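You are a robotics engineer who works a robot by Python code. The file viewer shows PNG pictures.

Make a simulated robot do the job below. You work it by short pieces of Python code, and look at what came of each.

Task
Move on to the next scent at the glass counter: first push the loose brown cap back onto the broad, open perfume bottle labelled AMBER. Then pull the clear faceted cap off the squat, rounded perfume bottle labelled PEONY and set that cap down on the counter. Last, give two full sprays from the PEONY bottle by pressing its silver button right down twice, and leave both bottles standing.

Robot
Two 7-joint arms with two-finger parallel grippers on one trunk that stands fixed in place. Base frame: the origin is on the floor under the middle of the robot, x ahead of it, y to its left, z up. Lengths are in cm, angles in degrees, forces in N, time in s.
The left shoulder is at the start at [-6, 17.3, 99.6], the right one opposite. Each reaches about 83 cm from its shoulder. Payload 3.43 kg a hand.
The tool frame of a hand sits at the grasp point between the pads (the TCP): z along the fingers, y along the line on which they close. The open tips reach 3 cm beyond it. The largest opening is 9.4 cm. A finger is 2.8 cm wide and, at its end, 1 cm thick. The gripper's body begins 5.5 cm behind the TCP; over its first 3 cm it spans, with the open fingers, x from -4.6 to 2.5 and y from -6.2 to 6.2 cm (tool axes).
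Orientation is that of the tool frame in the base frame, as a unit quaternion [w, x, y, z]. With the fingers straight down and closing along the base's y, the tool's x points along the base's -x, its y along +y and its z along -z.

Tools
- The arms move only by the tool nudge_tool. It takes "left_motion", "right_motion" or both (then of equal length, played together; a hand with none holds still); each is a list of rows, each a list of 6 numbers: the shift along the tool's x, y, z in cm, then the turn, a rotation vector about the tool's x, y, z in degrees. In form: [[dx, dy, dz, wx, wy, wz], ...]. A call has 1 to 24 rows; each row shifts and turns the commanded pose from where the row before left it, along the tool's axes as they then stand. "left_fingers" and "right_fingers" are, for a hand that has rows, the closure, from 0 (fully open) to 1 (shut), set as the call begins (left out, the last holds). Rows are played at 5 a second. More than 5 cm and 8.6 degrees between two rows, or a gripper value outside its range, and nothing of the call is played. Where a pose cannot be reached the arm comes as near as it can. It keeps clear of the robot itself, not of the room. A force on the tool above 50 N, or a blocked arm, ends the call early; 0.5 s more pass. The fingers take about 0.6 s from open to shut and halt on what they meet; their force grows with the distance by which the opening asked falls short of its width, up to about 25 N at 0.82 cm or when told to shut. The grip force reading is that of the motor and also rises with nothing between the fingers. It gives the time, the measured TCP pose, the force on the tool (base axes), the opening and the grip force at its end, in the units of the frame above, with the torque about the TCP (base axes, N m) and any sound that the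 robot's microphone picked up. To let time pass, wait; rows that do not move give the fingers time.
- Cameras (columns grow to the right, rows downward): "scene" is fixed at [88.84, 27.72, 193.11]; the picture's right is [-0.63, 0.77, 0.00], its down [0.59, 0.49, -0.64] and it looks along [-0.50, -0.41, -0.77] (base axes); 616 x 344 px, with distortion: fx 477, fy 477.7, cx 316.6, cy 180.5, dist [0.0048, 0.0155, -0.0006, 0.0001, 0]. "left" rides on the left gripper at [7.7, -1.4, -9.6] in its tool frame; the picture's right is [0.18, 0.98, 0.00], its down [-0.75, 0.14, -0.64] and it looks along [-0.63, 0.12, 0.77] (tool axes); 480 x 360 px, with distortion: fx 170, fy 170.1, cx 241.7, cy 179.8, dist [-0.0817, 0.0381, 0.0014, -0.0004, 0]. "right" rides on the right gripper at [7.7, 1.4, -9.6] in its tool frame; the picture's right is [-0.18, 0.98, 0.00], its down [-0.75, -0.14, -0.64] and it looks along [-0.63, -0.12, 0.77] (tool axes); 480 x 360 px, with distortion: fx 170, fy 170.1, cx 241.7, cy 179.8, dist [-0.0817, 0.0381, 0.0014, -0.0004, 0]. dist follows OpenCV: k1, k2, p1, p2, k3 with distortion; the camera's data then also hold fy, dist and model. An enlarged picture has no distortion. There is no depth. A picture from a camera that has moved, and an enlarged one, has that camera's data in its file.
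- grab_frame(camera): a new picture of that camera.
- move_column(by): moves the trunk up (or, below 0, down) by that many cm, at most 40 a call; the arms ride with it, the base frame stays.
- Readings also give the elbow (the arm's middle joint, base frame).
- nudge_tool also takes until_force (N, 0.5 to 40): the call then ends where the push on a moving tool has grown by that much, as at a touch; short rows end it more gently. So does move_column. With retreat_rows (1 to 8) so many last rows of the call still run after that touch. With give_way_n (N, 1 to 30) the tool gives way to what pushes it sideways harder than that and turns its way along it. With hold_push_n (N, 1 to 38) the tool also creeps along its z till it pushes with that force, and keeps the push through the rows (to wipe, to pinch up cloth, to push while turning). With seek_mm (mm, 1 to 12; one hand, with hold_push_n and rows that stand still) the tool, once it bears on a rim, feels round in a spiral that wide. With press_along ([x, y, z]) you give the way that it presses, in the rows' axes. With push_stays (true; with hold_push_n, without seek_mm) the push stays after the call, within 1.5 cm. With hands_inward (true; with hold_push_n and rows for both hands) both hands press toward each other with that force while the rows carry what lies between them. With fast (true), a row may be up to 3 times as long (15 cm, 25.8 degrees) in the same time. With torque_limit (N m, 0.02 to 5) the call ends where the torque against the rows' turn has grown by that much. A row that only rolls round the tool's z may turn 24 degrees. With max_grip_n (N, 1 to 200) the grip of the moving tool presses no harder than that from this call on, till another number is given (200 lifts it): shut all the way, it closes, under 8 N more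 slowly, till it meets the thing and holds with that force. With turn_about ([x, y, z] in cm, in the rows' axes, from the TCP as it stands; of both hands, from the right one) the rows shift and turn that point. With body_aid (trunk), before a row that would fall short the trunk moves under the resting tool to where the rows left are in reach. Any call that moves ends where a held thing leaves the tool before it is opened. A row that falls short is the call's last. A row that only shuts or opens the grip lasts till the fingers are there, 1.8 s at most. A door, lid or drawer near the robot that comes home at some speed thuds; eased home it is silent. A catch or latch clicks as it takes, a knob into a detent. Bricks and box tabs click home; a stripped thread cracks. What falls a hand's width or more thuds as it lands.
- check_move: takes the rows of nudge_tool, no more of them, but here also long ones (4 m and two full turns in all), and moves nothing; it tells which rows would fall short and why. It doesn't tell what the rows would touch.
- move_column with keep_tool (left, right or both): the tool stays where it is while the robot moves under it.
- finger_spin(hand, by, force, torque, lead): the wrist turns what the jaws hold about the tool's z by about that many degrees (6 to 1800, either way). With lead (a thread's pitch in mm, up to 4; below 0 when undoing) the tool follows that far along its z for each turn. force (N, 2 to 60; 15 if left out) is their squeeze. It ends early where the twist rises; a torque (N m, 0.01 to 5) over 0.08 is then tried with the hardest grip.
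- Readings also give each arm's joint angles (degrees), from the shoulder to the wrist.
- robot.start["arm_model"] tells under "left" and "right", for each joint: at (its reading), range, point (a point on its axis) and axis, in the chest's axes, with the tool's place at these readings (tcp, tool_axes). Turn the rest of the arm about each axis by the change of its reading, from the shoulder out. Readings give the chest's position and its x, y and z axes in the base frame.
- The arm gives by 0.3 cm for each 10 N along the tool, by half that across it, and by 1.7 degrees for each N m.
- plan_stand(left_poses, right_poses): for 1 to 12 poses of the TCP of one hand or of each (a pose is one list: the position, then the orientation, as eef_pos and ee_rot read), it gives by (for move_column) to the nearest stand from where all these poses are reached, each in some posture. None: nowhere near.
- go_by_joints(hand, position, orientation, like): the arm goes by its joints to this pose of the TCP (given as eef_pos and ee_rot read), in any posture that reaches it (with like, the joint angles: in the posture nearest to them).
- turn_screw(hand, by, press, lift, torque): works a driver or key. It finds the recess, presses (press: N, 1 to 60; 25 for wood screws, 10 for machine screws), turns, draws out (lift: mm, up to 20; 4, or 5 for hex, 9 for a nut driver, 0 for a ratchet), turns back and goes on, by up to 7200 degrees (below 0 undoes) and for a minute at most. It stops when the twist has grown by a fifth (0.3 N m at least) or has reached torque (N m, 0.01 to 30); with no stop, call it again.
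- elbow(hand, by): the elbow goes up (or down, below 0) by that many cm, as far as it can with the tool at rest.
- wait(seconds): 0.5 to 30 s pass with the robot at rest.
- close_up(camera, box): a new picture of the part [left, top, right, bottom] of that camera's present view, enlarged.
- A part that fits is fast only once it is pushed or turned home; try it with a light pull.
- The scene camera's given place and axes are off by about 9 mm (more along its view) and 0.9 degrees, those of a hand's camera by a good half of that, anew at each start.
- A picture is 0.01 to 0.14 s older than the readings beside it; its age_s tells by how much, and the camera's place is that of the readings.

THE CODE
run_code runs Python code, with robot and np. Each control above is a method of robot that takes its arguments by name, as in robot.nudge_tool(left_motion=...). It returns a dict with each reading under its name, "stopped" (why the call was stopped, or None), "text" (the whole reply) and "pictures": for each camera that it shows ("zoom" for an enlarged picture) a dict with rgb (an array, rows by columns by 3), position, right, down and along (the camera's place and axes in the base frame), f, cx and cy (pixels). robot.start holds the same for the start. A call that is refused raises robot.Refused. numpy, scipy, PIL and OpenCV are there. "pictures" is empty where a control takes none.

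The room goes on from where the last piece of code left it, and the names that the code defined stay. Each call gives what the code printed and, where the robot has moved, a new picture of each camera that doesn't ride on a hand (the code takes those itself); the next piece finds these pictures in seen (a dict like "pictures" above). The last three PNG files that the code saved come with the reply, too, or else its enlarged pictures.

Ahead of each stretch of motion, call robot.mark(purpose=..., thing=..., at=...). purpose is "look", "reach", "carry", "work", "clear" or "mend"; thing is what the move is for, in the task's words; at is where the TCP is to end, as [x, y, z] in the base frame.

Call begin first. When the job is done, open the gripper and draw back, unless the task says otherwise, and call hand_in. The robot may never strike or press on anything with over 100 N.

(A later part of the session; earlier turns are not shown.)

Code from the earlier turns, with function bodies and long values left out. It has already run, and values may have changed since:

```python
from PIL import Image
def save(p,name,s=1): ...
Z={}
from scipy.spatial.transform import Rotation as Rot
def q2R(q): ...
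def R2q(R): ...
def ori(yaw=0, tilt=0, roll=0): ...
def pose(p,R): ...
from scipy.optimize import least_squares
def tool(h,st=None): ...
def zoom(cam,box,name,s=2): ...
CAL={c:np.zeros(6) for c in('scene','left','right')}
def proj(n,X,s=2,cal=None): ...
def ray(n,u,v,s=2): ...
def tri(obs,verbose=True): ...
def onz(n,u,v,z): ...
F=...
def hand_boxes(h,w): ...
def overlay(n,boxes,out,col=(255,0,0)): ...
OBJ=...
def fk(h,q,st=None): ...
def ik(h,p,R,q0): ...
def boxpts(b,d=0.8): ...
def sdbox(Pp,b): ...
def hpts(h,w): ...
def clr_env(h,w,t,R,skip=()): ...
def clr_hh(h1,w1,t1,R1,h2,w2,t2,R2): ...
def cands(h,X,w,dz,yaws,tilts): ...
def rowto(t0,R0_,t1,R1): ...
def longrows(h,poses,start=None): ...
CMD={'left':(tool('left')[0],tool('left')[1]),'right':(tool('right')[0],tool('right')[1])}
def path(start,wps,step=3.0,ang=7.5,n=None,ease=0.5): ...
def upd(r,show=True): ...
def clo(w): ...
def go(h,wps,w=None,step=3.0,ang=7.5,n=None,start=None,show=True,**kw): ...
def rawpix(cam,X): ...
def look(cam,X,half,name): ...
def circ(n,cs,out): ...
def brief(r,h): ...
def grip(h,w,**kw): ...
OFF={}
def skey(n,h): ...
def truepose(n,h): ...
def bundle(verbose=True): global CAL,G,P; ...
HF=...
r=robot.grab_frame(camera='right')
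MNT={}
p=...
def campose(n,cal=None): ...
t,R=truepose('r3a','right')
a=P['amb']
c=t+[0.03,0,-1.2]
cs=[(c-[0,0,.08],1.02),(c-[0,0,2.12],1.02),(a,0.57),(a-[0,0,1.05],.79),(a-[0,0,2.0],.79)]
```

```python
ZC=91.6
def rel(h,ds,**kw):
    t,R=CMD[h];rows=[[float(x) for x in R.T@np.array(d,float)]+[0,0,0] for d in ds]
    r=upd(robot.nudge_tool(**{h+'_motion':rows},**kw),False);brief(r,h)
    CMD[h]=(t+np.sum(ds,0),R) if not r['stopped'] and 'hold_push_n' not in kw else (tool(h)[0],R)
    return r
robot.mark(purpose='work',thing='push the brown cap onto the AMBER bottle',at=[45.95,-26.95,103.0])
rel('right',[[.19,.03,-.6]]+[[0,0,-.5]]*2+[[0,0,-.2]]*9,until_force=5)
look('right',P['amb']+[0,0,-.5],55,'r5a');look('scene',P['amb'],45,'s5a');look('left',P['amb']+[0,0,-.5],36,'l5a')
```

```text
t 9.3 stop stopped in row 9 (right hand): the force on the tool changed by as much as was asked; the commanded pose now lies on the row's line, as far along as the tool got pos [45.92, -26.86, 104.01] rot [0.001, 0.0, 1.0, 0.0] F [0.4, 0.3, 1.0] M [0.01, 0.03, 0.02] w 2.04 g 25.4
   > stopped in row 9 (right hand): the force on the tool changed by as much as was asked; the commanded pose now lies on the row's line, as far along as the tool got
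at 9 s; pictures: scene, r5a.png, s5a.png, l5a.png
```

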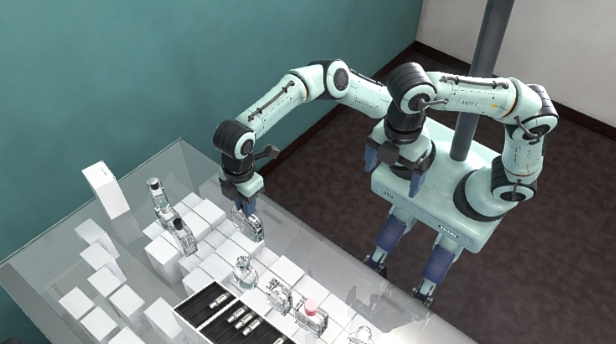

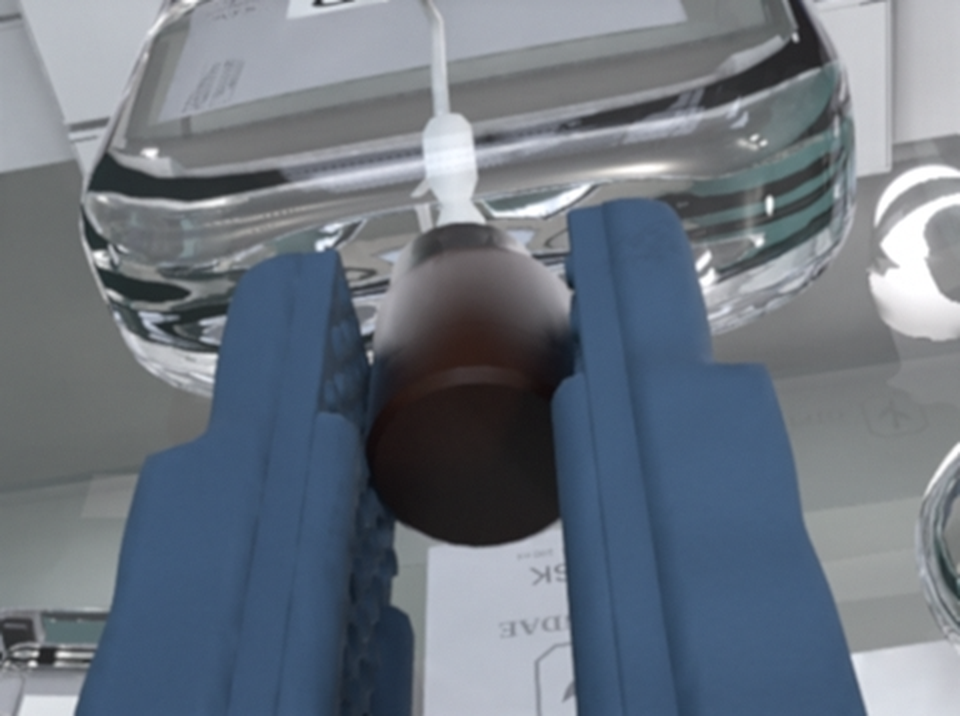

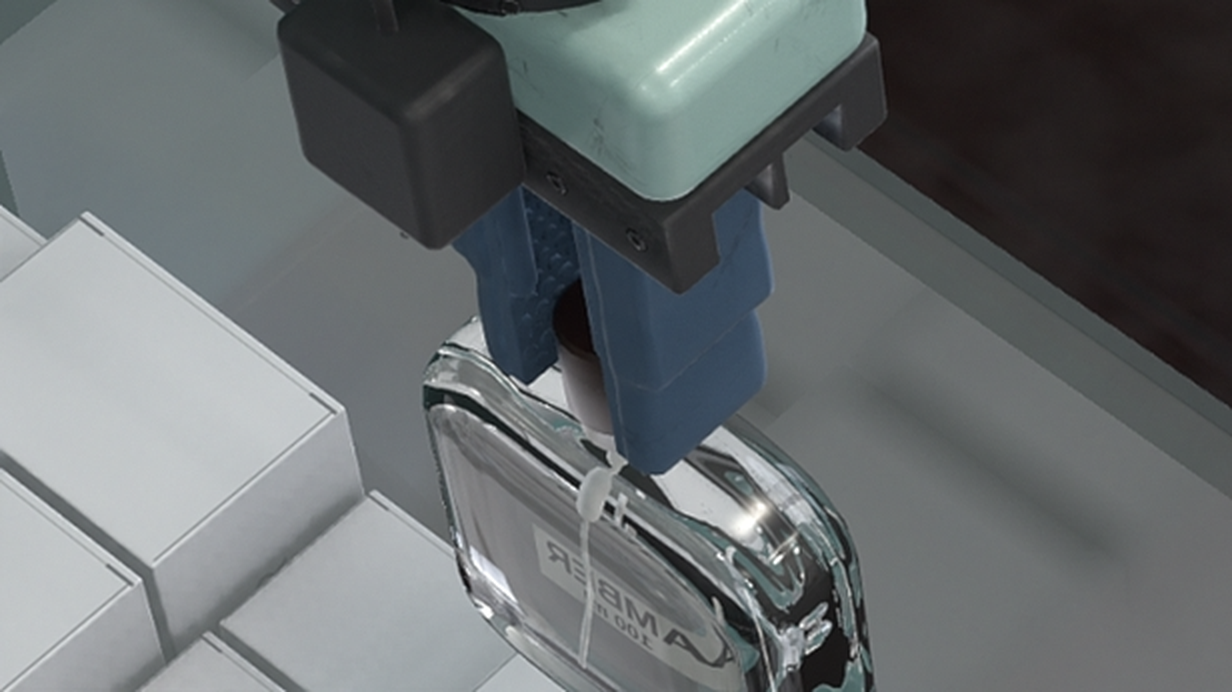

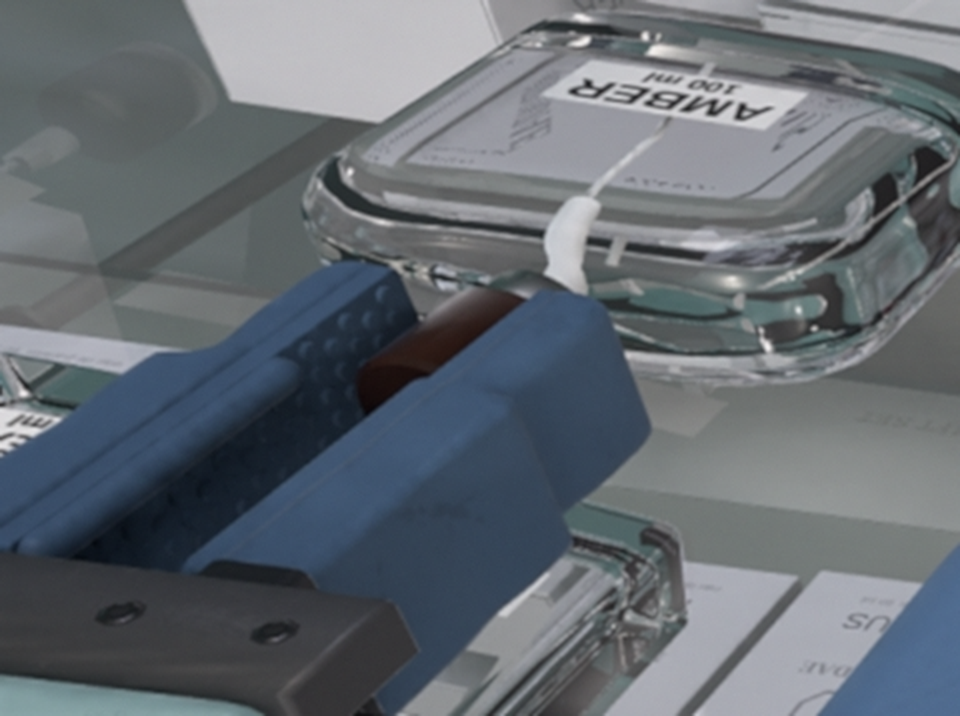

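```python
HF+=[('s5a','right','si',-1,1,557,183),('s5a','right','so',-1,1,637,240),('l5a','right','si',1,1,120,614),('l5a','right','so',1,1,272,633),('l5a','right','tip',1,-1,399,270),
('r5a','right','tip',1,-1,338,250),('r5a','right','tip',1,1,569,211)]
bundle()
look('right',P['amb']+[-.6,0,-1.2],30,'r5b');
t,R=truepose('r5a','right');print(t)
a=P['amb']
c=t+[0.06,0,-1.2]
cs=[(c-[0,0,2.12],1.02),(a-[0,0,1.05],.79),(a-[0,0,1.9],.79)]
circ('r5b',cs,'o1.png');circ('s5a',cs,'o2.png')
for f,b in(('o2.png',(470,220,770,540)),):
    im=Image.open(f).crop(b);im.resize((im.width*3,im.height*3),Image.LANCZOS).save(f)
```

```text
hl left tip -1 1 [-2.3 -3.3]
scene [ 0.74  0.23  2.12  0.13  0.44 -0.45]
left [-0.12 -0.16  0.29  0.77 -0.26  0.4 ]
right [-0.28 -0.54  0.43  0.07 -0.43 -0.13]
G [ 1.31  2.98  2.38 -6.24  2.13  3.89  0.22 -0.18  0.09] cost 39.015298550176624
left [ 30.    1.  121.5] [ 0.05 -0.13 -0.12 -0.   -0.02 -0.02]
right [ 26.  -25.5 124. ] [ 0.08  0.03 -0.05  0.01 -0.01 -0.02]
right [ 41. -21.  95.] [-0.01 -0.07  0.07 -0.02 -0.   -0.01]
right [ 41.  -21.  100.5] [ 0.02 -0.03  0.15 -0.03  0.03 -0.01]
right [ 45.5 -27.  106. ] [-0.05  0.18 -0.03  0.02  0.01  0.01]
right [ 46. -27. 104.] [-0.06  0.02  0.02  0.07 -0.01  0.02]
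cap [ 40.98 -21.05  93.79] [0.07 0.06 0.11]
amb [ 45.92 -26.96 101.7 ] [0.06 0.07 0.09]
ced [ 58.5  -36.   101.73] [0.1  0.1  0.12]
oce [ 56.97 -43.18 100.33] [0.1  0.12 0.13]
rose [ 54.37   0.13 101.09] [0.1  0.09 0.13]
tray [ 61.11 -22.33  94.57] [0.09 0.08 0.12]
corner [ 34.78 -65.87  91.54] [0.15 0.29 0.3 ]
jas [ 52.29  11.9  100.82] [0.11 0.11 0.13]
tray2 [59.47 10.38 94.6 ] [0.31 0.21 0.3 ]
noz [ 45.3  -26.98 101.31] [0.07 0.07 0.1 ]
[ 45.85866133 -26.83597355 104.02848061]
at 9 s; pictures: r5b.png, o1.png, o2.png
```

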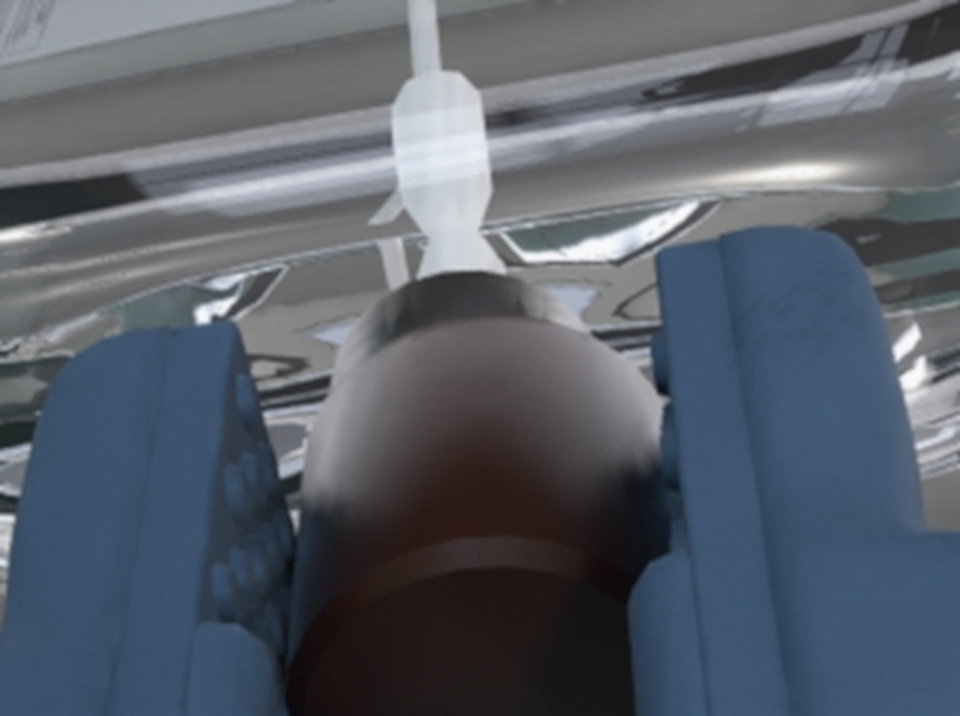

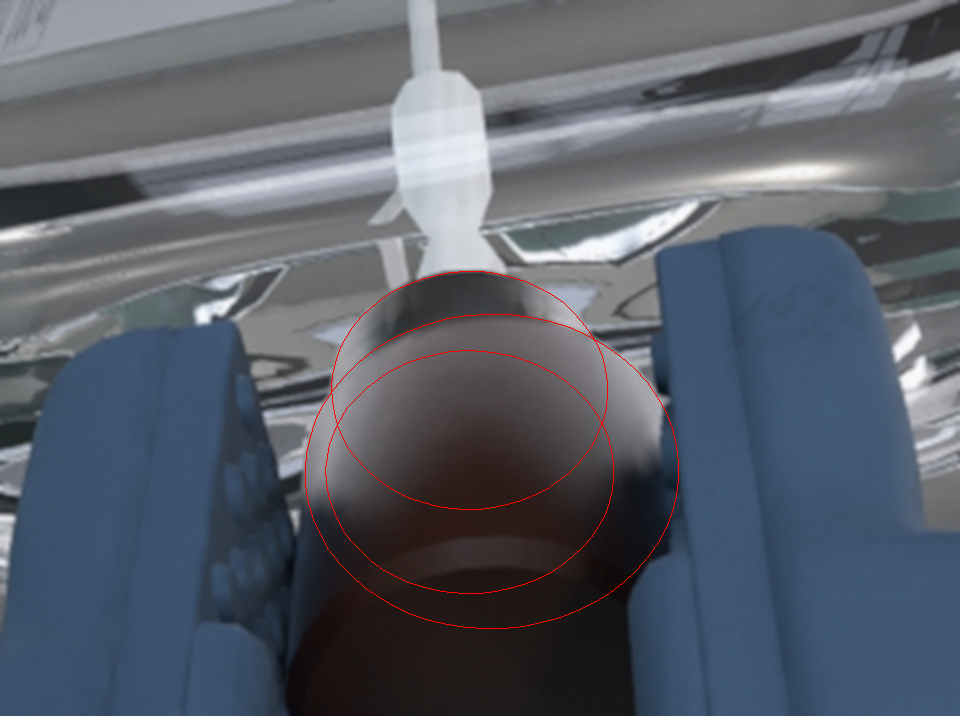

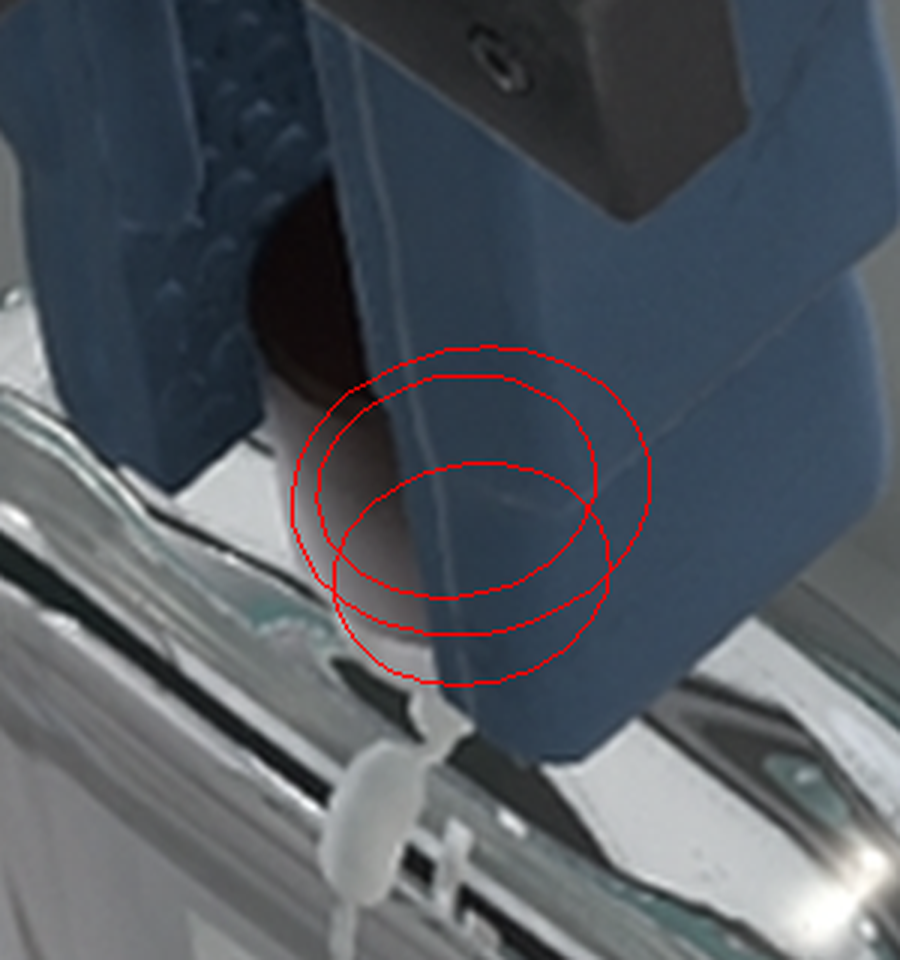

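```python
robot.mark(purpose='work',thing='push the brown cap onto the AMBER bottle',at=[45.88,-26.98,103.1])
rel('right',[[-.04,-.13,.05]]+[[0,0,-.12]]*12,until_force=12)
look('right',P['amb']+[-.6,0,-1.2],36,'r6a');look('scene',P['amb'],45,'s6a');look('left',P['amb']+[0,0,-.5],36,'l6a')
```

```text
t 12.2 stop None pos [45.92, -27.13, 103.12] rot [0.003, -0.001, 1.0, 0.0] F [1.2, 0.4, 11.2] M [-0.01, 0.09, 0.02] w 2.04 g 24.6
   > heard: snap
at 12 s; pictures: scene, r6a.png, s6a.png, l6a.png
```

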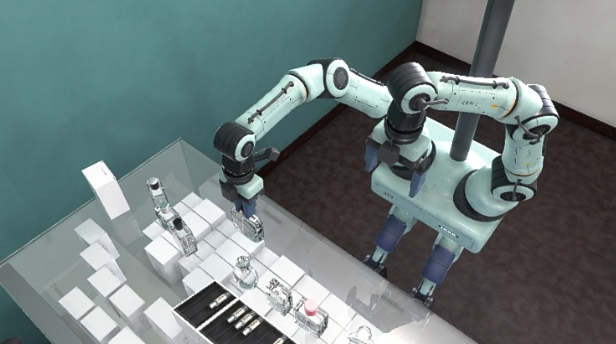

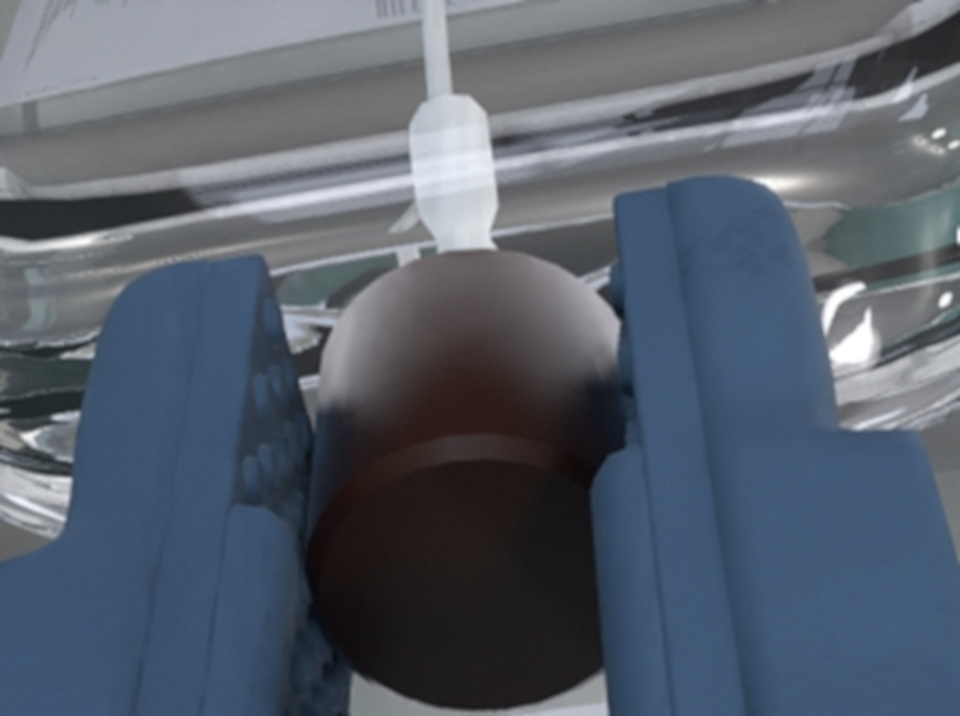

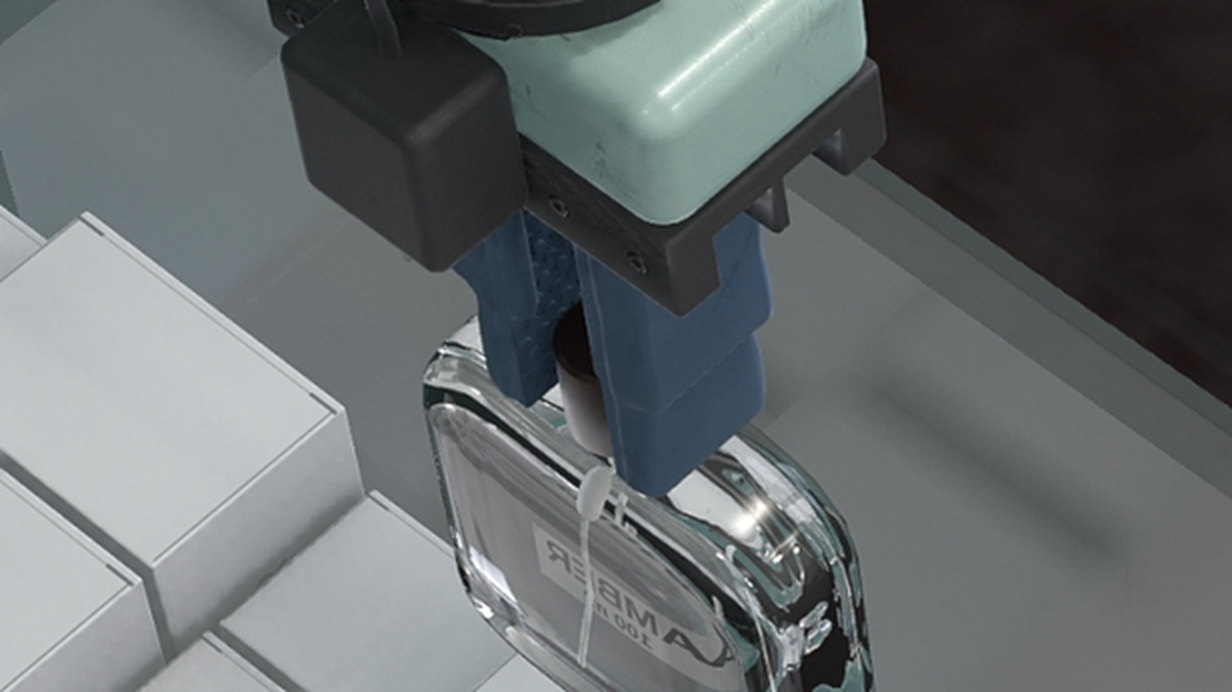

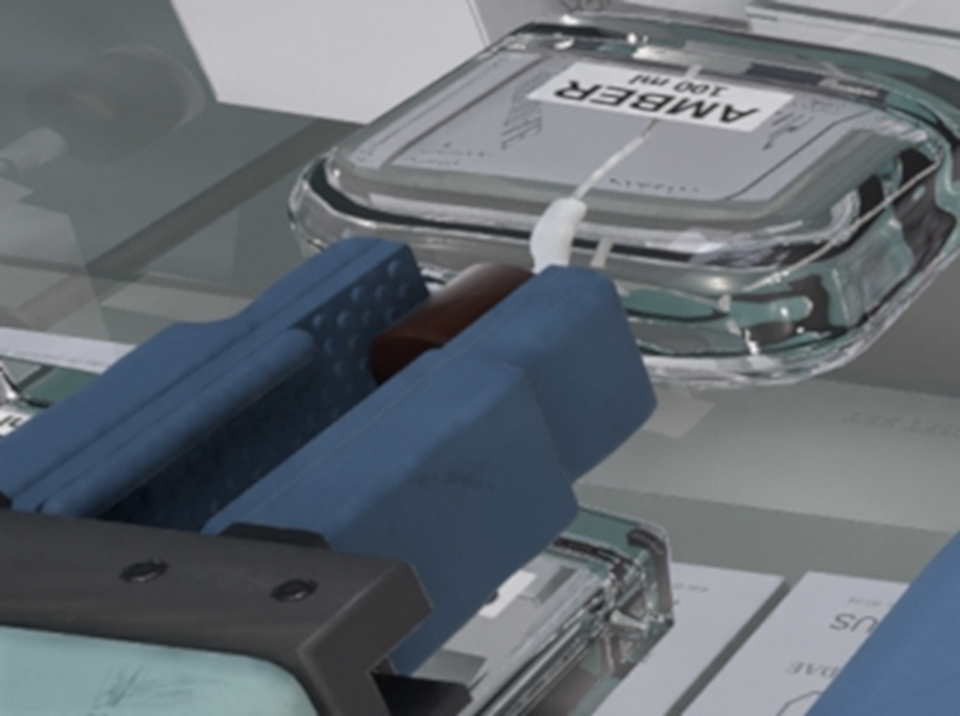

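```python
robot.mark(purpose='work',thing='light pull on the brown cap of the AMBER bottle',at=[45.9,-27.0,103.3])
rel('right',[[0,0,.2]]*3+[[0,0,0]]*3)
look('scene',P['amb'],45,'s7a')
```

```text
t 13.5 stop None pos [45.86, -27.14, 103.07] rot [-0.001, 0.001, 1.0, 0.0] F [-0.2, -0.4, -2.4] M [0.0, 0.03, 0.0] w 2.04 g 24.9
at 14 s; pictures: scene, s7a.png
```

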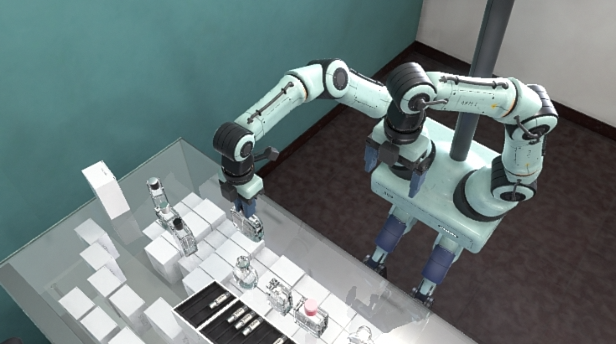

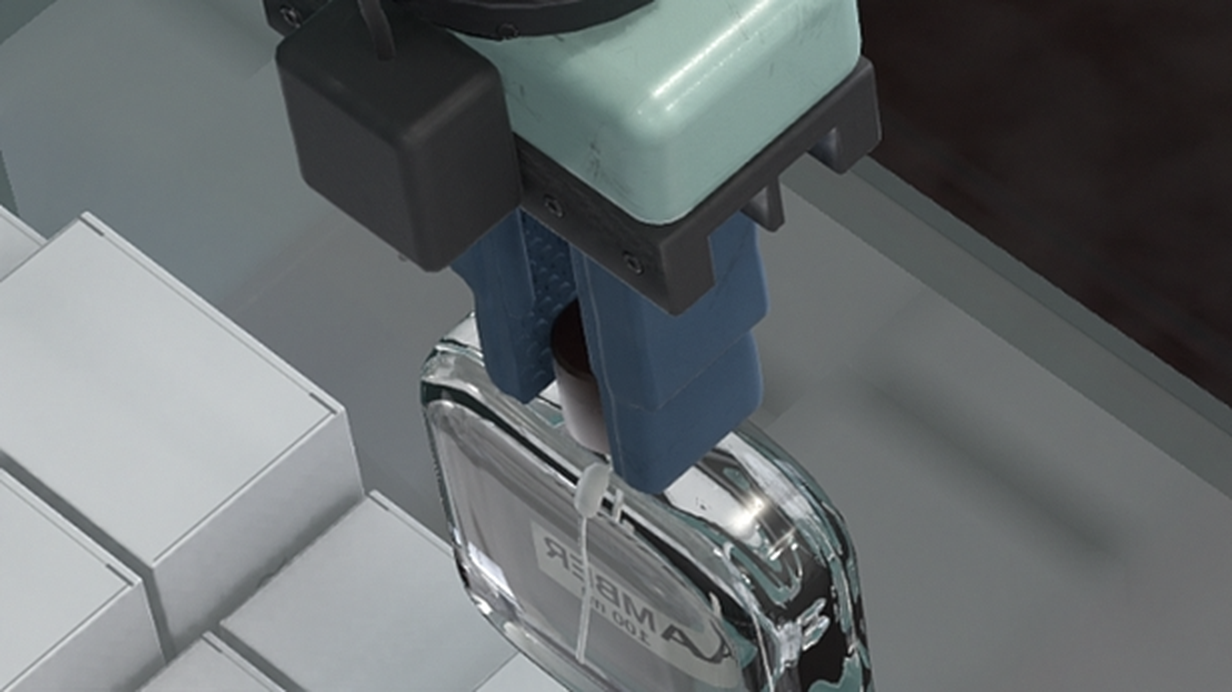

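```python
robot.mark(purpose='clear',thing='brown cap on the AMBER bottle',at=[45.9,-27.1,103.0])
rel('right',[[0,0,-.1]]*2)
grip('right',4.8)
look('scene',P['amb'],45,'s8a')
print('peony cap',tri([('zb',462,215),('rb',480,530)]))
print('peony body',tri([('zb',498,400),('rb',428,345)]))
print('lily btn',tri([('zc',227,178),('lb',388,330)]))
OBJ['ambcap']=[[44.9,47.0],[-28,-25.9],[99.5,101.9]]
PB=np.array([56.3,-17.5,94.9]);PC=np.array([56.3,-17.5,100.8])
RL=ori(-10,72,180);pL=PB-1.8*RL[:,2];RR=ori(60,45,180);pR=PC-1.9*RR[:,2]
def blend(n,f):
    w=np.ones(n);w[0]=w[-1]=.5;u=np.cumsum(w)/w.sum();return [f(x) for x in u]
def bez(ps,u):
    ps=[np.array(p,float) for p in ps]
    while len(ps)>1: ps=[a*(1-u)+b*u for a,b in zip(ps,ps[1:])]
    return ps[0]
tl=CMD['left'][0];tr=CMD['right'][0];print(tl,tr)
preL=pL-6.5*RL[:,2];preR=pR-6.0*RR[:,2]
fL=lambda u:(bez([tl,[33,-6,112],preL],u),ori(-10*u,72*u,180*u))
def fR(u):
    v=np.clip((u-.12)/.88,0,1)
    return bez([tr,tr+[0,0,11],preR+[-2,-4,5],preR],u),ori(60*v,45*v,180*v)
PL=blend(24,fL);PR=blend(24,fR)
rl=np.array(longrows('left',PL,CMD['left']));rr=np.array(longrows('right',PR,CMD['right']))
for r_ in(rl,rr):print(np.linalg.norm(r_[:,:3],axis=1).max(),np.linalg.norm(r_[:,3:],axis=1).max())
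for a,b in zip(PL,PR): print(np.round(a[0],1),np.round(b[0],1),clr_env('left',8.2,*a),clr_env('right',4.8,*b),clr_hh('right',4.8,*b,'left',8.2,*a))
print(robot.check_move(left_motion=rl.tolist(),right_motion=rr.tolist())['text'])
```

```text
t 14.2 stop None pos [45.84, -27.13, 103.06] rot [0.0, 0.001, 1.0, 0.0] F [-0.2, -0.6, 1.5] M [0.01, 0.02, 0.05] w 2.04 g 24.4
t 14.7 stop None pos [45.85, -27.12, 102.86] rot [0.0, 0.001, 1.0, 0.0] F [-0.5, -0.4, -0.3] M [-0.01, -0.01, 0.0] w 4.82 g 0.0
[ 56.11 -17.61 100.63] [0.01, 0.01]
peony cap [ 56.1055405  -17.60901673 100.63262855]
[ 56.33 -17.48  94.65] [0.07, 0.07]
peony body [ 56.33449411 -17.47888488  94.65482041]
[55.26 -8.   98.86] [0.06, 0.06]
lily btn [55.26499151 -7.99746571 98.85730752]
[ 29.78   0.83 121.38] [ 45.88 -26.99 103.02]
2.000482111894745 8.83272256768147
1.2846465055508902 7.355127841635488
[ 29.9   0.5 121. ] [ 45.9 -27.  103.7] (24.06, 'jas') (1.02, 'amber') (20.02, 'fin-1')
[ 3.030e+01 -1.000e-01  1.201e+02] [ 45.9 -27.  105. ] (22.9, 'jas') (1.32, 'ambcap') (19.09, 'fin-1')
[ 30.6  -0.7 119.3] [ 46.1 -27.  106.1] (21.87, 'jas') (1.82, 'ambcap') (18.5, 'fin-1')
[ 31.   -1.3 118.4] [ 46.2 -26.9 107.1] (21.01, 'jas') (2.51, 'ambcap') (17.47, 'fin-1')
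[ 31.5  -2.  117.5] [ 46.5 -26.9 108. ] (20.35, 'jas') (3.13, 'ambcap') (16.47, 'fin-1')
[ 32.   -2.6 116.6] [ 46.7 -26.8 108.7] (19.89, 'jas') (3.67, 'ambcap') (15.52, 'bump')
[ 32.6  -3.3 115.7] [ 47.  -26.8 109.3] (19.22, 'jas') (4.12, 'ambcap') (14.05, 'bump')
[ 33.2  -4.  114.7] [ 47.4 -26.7 109.8] (18.67, 'jas') (4.45, 'ambcap') (13.09, 'bump')
[ 33.8  -4.7 113.7] [ 47.7 -26.6 110.2] (17.71, 'counter') (4.61, 'ambcap') (12.15, 'bump')
[ 34.5  -5.4 112.8] [ 48.1 -26.5 110.5] (16.32, 'counter') (4.73, 'ambcap') (11.35, 'bump')
[ 35.3  -6.1 111.7] [ 48.5 -26.3 110.6] (14.97, 'counter') (4.78, 'ambcap') (11.15, 'bump')
[ 36.1  -6.8 110.7] [ 48.9 -26.2 110.7] (13.74, 'counter') (4.77, 'ambcap') (10.25, 'fin1')
[ 36.9  -7.6 109.7] [ 49.4 -26.  110.7] (12.43, 'counter') (4.71, 'ambcap') (9.7, 'fin1')
[ 37.8  -8.3 108.6] [ 49.8 -25.8 110.6] (11.22, 'counter') (4.66, 'ambcap') (9.09, 'car1')
[ 38.7  -9.1 107.5] [ 50.3 -25.5 110.4] (10.07, 'counter') (4.59, 'ambcap') (9.27, 'car1')
[ 39.7  -9.9 106.4] [ 50.7 -25.3 110.1] (9.0, 'counter') (4.45, 'ambcap') (10.13, 'fin1')
[ 40.7 -10.7 105.3] [ 51.2 -25.  109.8] (8.01, 'counter') (4.32, 'ambcap') (8.73, 'tip1')
[ 41.8 -11.5 104.1] [ 51.6 -24.7 109.4] (7.11, 'counter') (4.36, 'ambcap') (7.26, 'tip1')
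[ 42.9 -12.3 103. ] [ 52.  -24.3 109. ] (5.59, 'amber') (4.62, 'ambcap') (5.89, 'tip1')
[ 44.1 -13.1 101.8] [ 52.4 -23.9 108.5] (3.93, 'amber') (5.02, 'ambcap') (4.57, 'tip1')
[ 45.3 -14.  100.6] [ 52.7 -23.5 107.9] (2.68, 'amber') (5.19, 'ambcap') (4.08, 'tip1')
[ 46.6 -14.8  99.3] [ 53.1 -23.1 107.3] (1.74, 'amber') (5.32, 'amber') (3.68, 'tip1')
[ 47.9 -15.7  98.1] [ 53.4 -22.6 106.7] (1.02, 'amber') (5.56, 'amber') (4.62, 'tip1')
[ 48.5 -16.1  97.5] [ 53.5 -22.3 106.4] (0.66, 'amber') (5.74, 'amber') (5.2, 'fin1')
every row is in reach
at 15 s; pictures: scene, s8a.png
```

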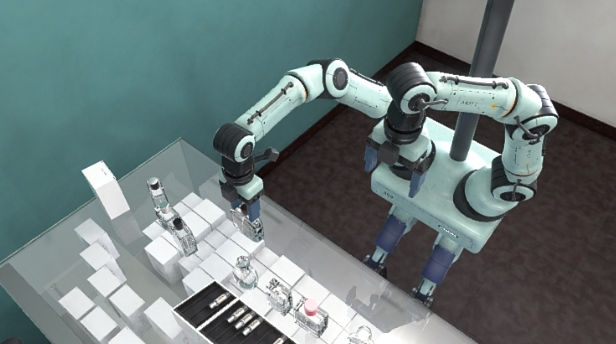

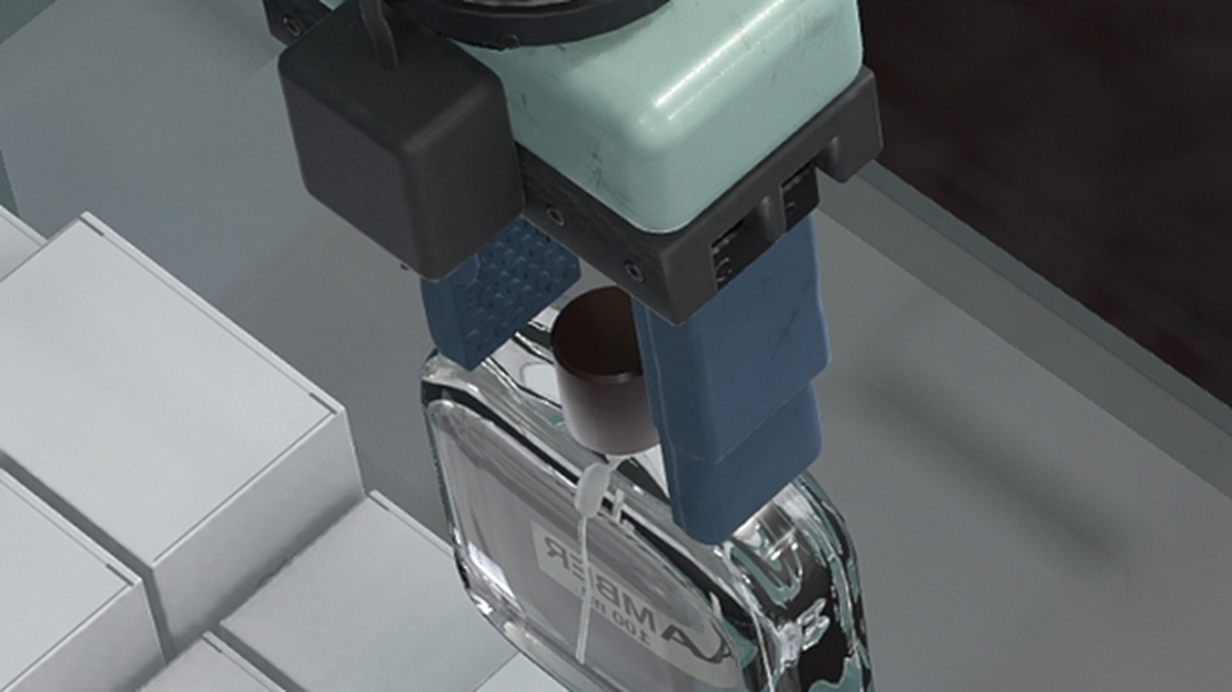

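```python
preL=np.array([47.8,-14.6,99.0])
fL=lambda u:(bez([tl,[33,-5,112],preL],u),ori(-10*u,68*u,174*u))
PL=blend(24,fL)
rl=np.array(longrows('left',PL,CMD['left']))
print(np.linalg.norm(rl[:,3:],axis=1).max(),min(clr_env('left',8.2,*a) for a in PL),min(clr_hh('right',4.8,*b,'left',8.2,*a) for a,b in zip(PL,PR)))
c=robot.check_move(left_motion=rl.tolist(),right_motion=rr.tolist())['text'];print(c)
if 'every row' in c:
    robot.mark(purpose='reach',thing='PEONY bottle (left hand) and its clear faceted cap (right hand)',at=[float(x) for x in preR])
    r=upd(robot.nudge_tool(left_motion=rl.tolist(),right_motion=rr.tolist(),left_fingers=clo(8.2)))
    if not r['stopped']: CMD['left']=PL[-1];CMD['right']=PR[-1]
    look('left',[56.3,-16,96],110,'l9a');look('right',PC-[0,0,2],70,'r9a');zoom('scene',[150,120,400,330],'s9a')
```

```text
8.527616702127242 (2.04, 'lily') (3.22, 'tip1')
every row is in reach
clock: 20.1
left_eef_pos: [47.78, -14.62, 99.05]
left_ee_rot: [0.077, 0.829, -0.028, 0.553]
left_contact_force: [-0.5, -0.2, -0.8]
left_moment: [-0.02, 0.01, -0.01]
left_gripper_width: 8.2
left_gripper_force: 0.0
left_joint angles: [-59.3, 43.3, -22.9, 98.6, -120.8, 35.5, -40.8]
left_elbow: [11.23, 5.52, 124.3]
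right_eef_pos: [53.62, -22.43, 106.32]
right_ee_rot: [-0.193, 0.801, 0.461, 0.33]
right_contact_force: [-0.6, -0.9, -0.8]
right_moment: [0.0, -0.03, -0.02]
right_gripper_width: 4.82
right_gripper_force: 0.1
right_joint angles: [11.5, 32.3, 7.3, 50.0, 20.7, 72.7, 103.9]
right_elbow: [17.13, -29.32, 119.11]
left joints allow a turn about the tool's z of: [200.0, -280.0]
right joints allow a turn about the tool's z of: [70.0, -300.0]
trunk travel left (down, up): [-27.4, 6.2]
chest position: [-9.0, 0.02, 100.13]
chest axes: [[0.989, 0.0, -0.1478], [0.0, 1.0, 0.0], [0.1478, 0.0, 0.989]]
at 20 s; pictures: scene, l9a.png, r9a.png, s9a.png
```

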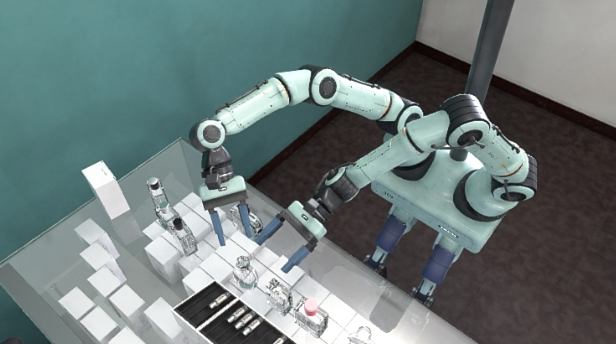

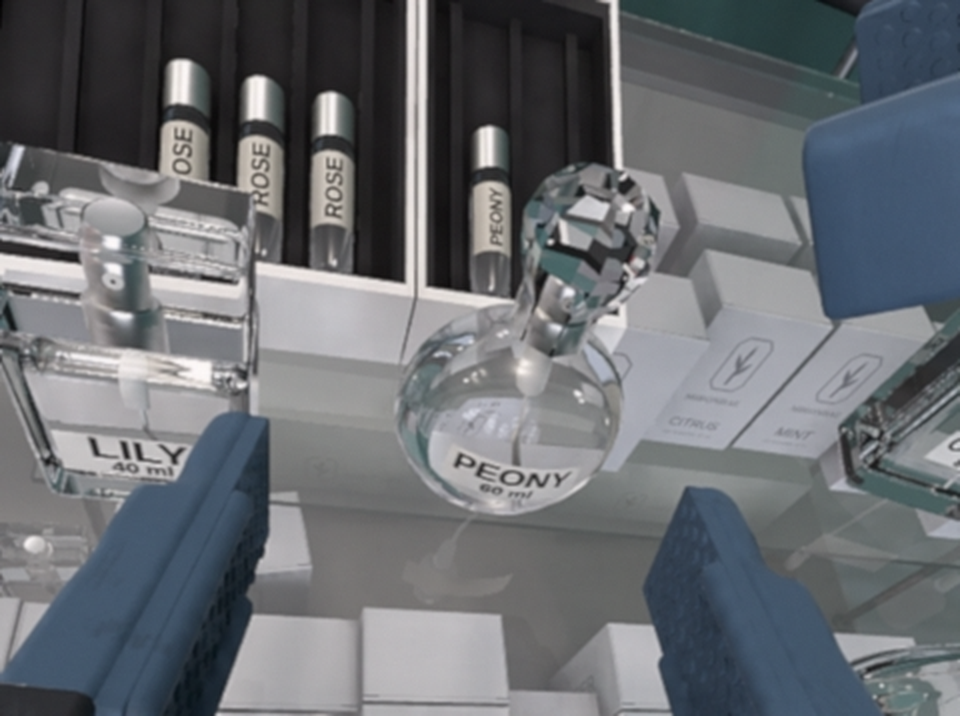

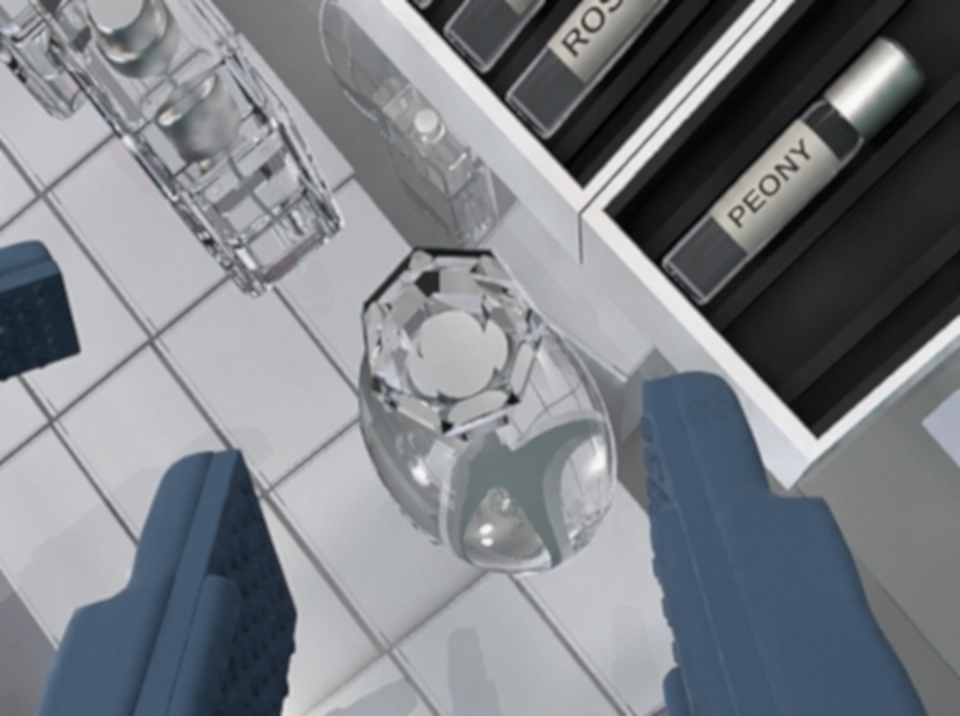

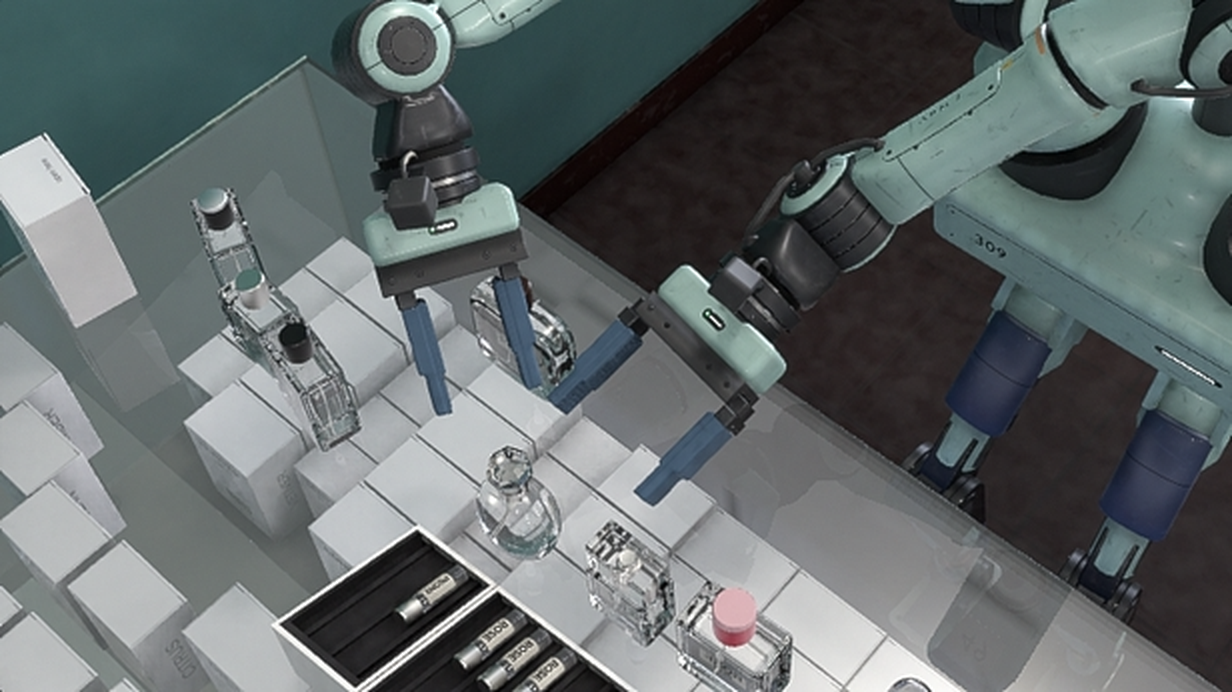

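```python
look('left',[56.3,-17.5,98],65,'l9b');look('right',PC-[0,0,2],42,'r9b');look('scene',[55,-16,98],55,'s9b')
```

```text
at 20 s; pictures: l9b.png, r9b.png, s9b.png
```

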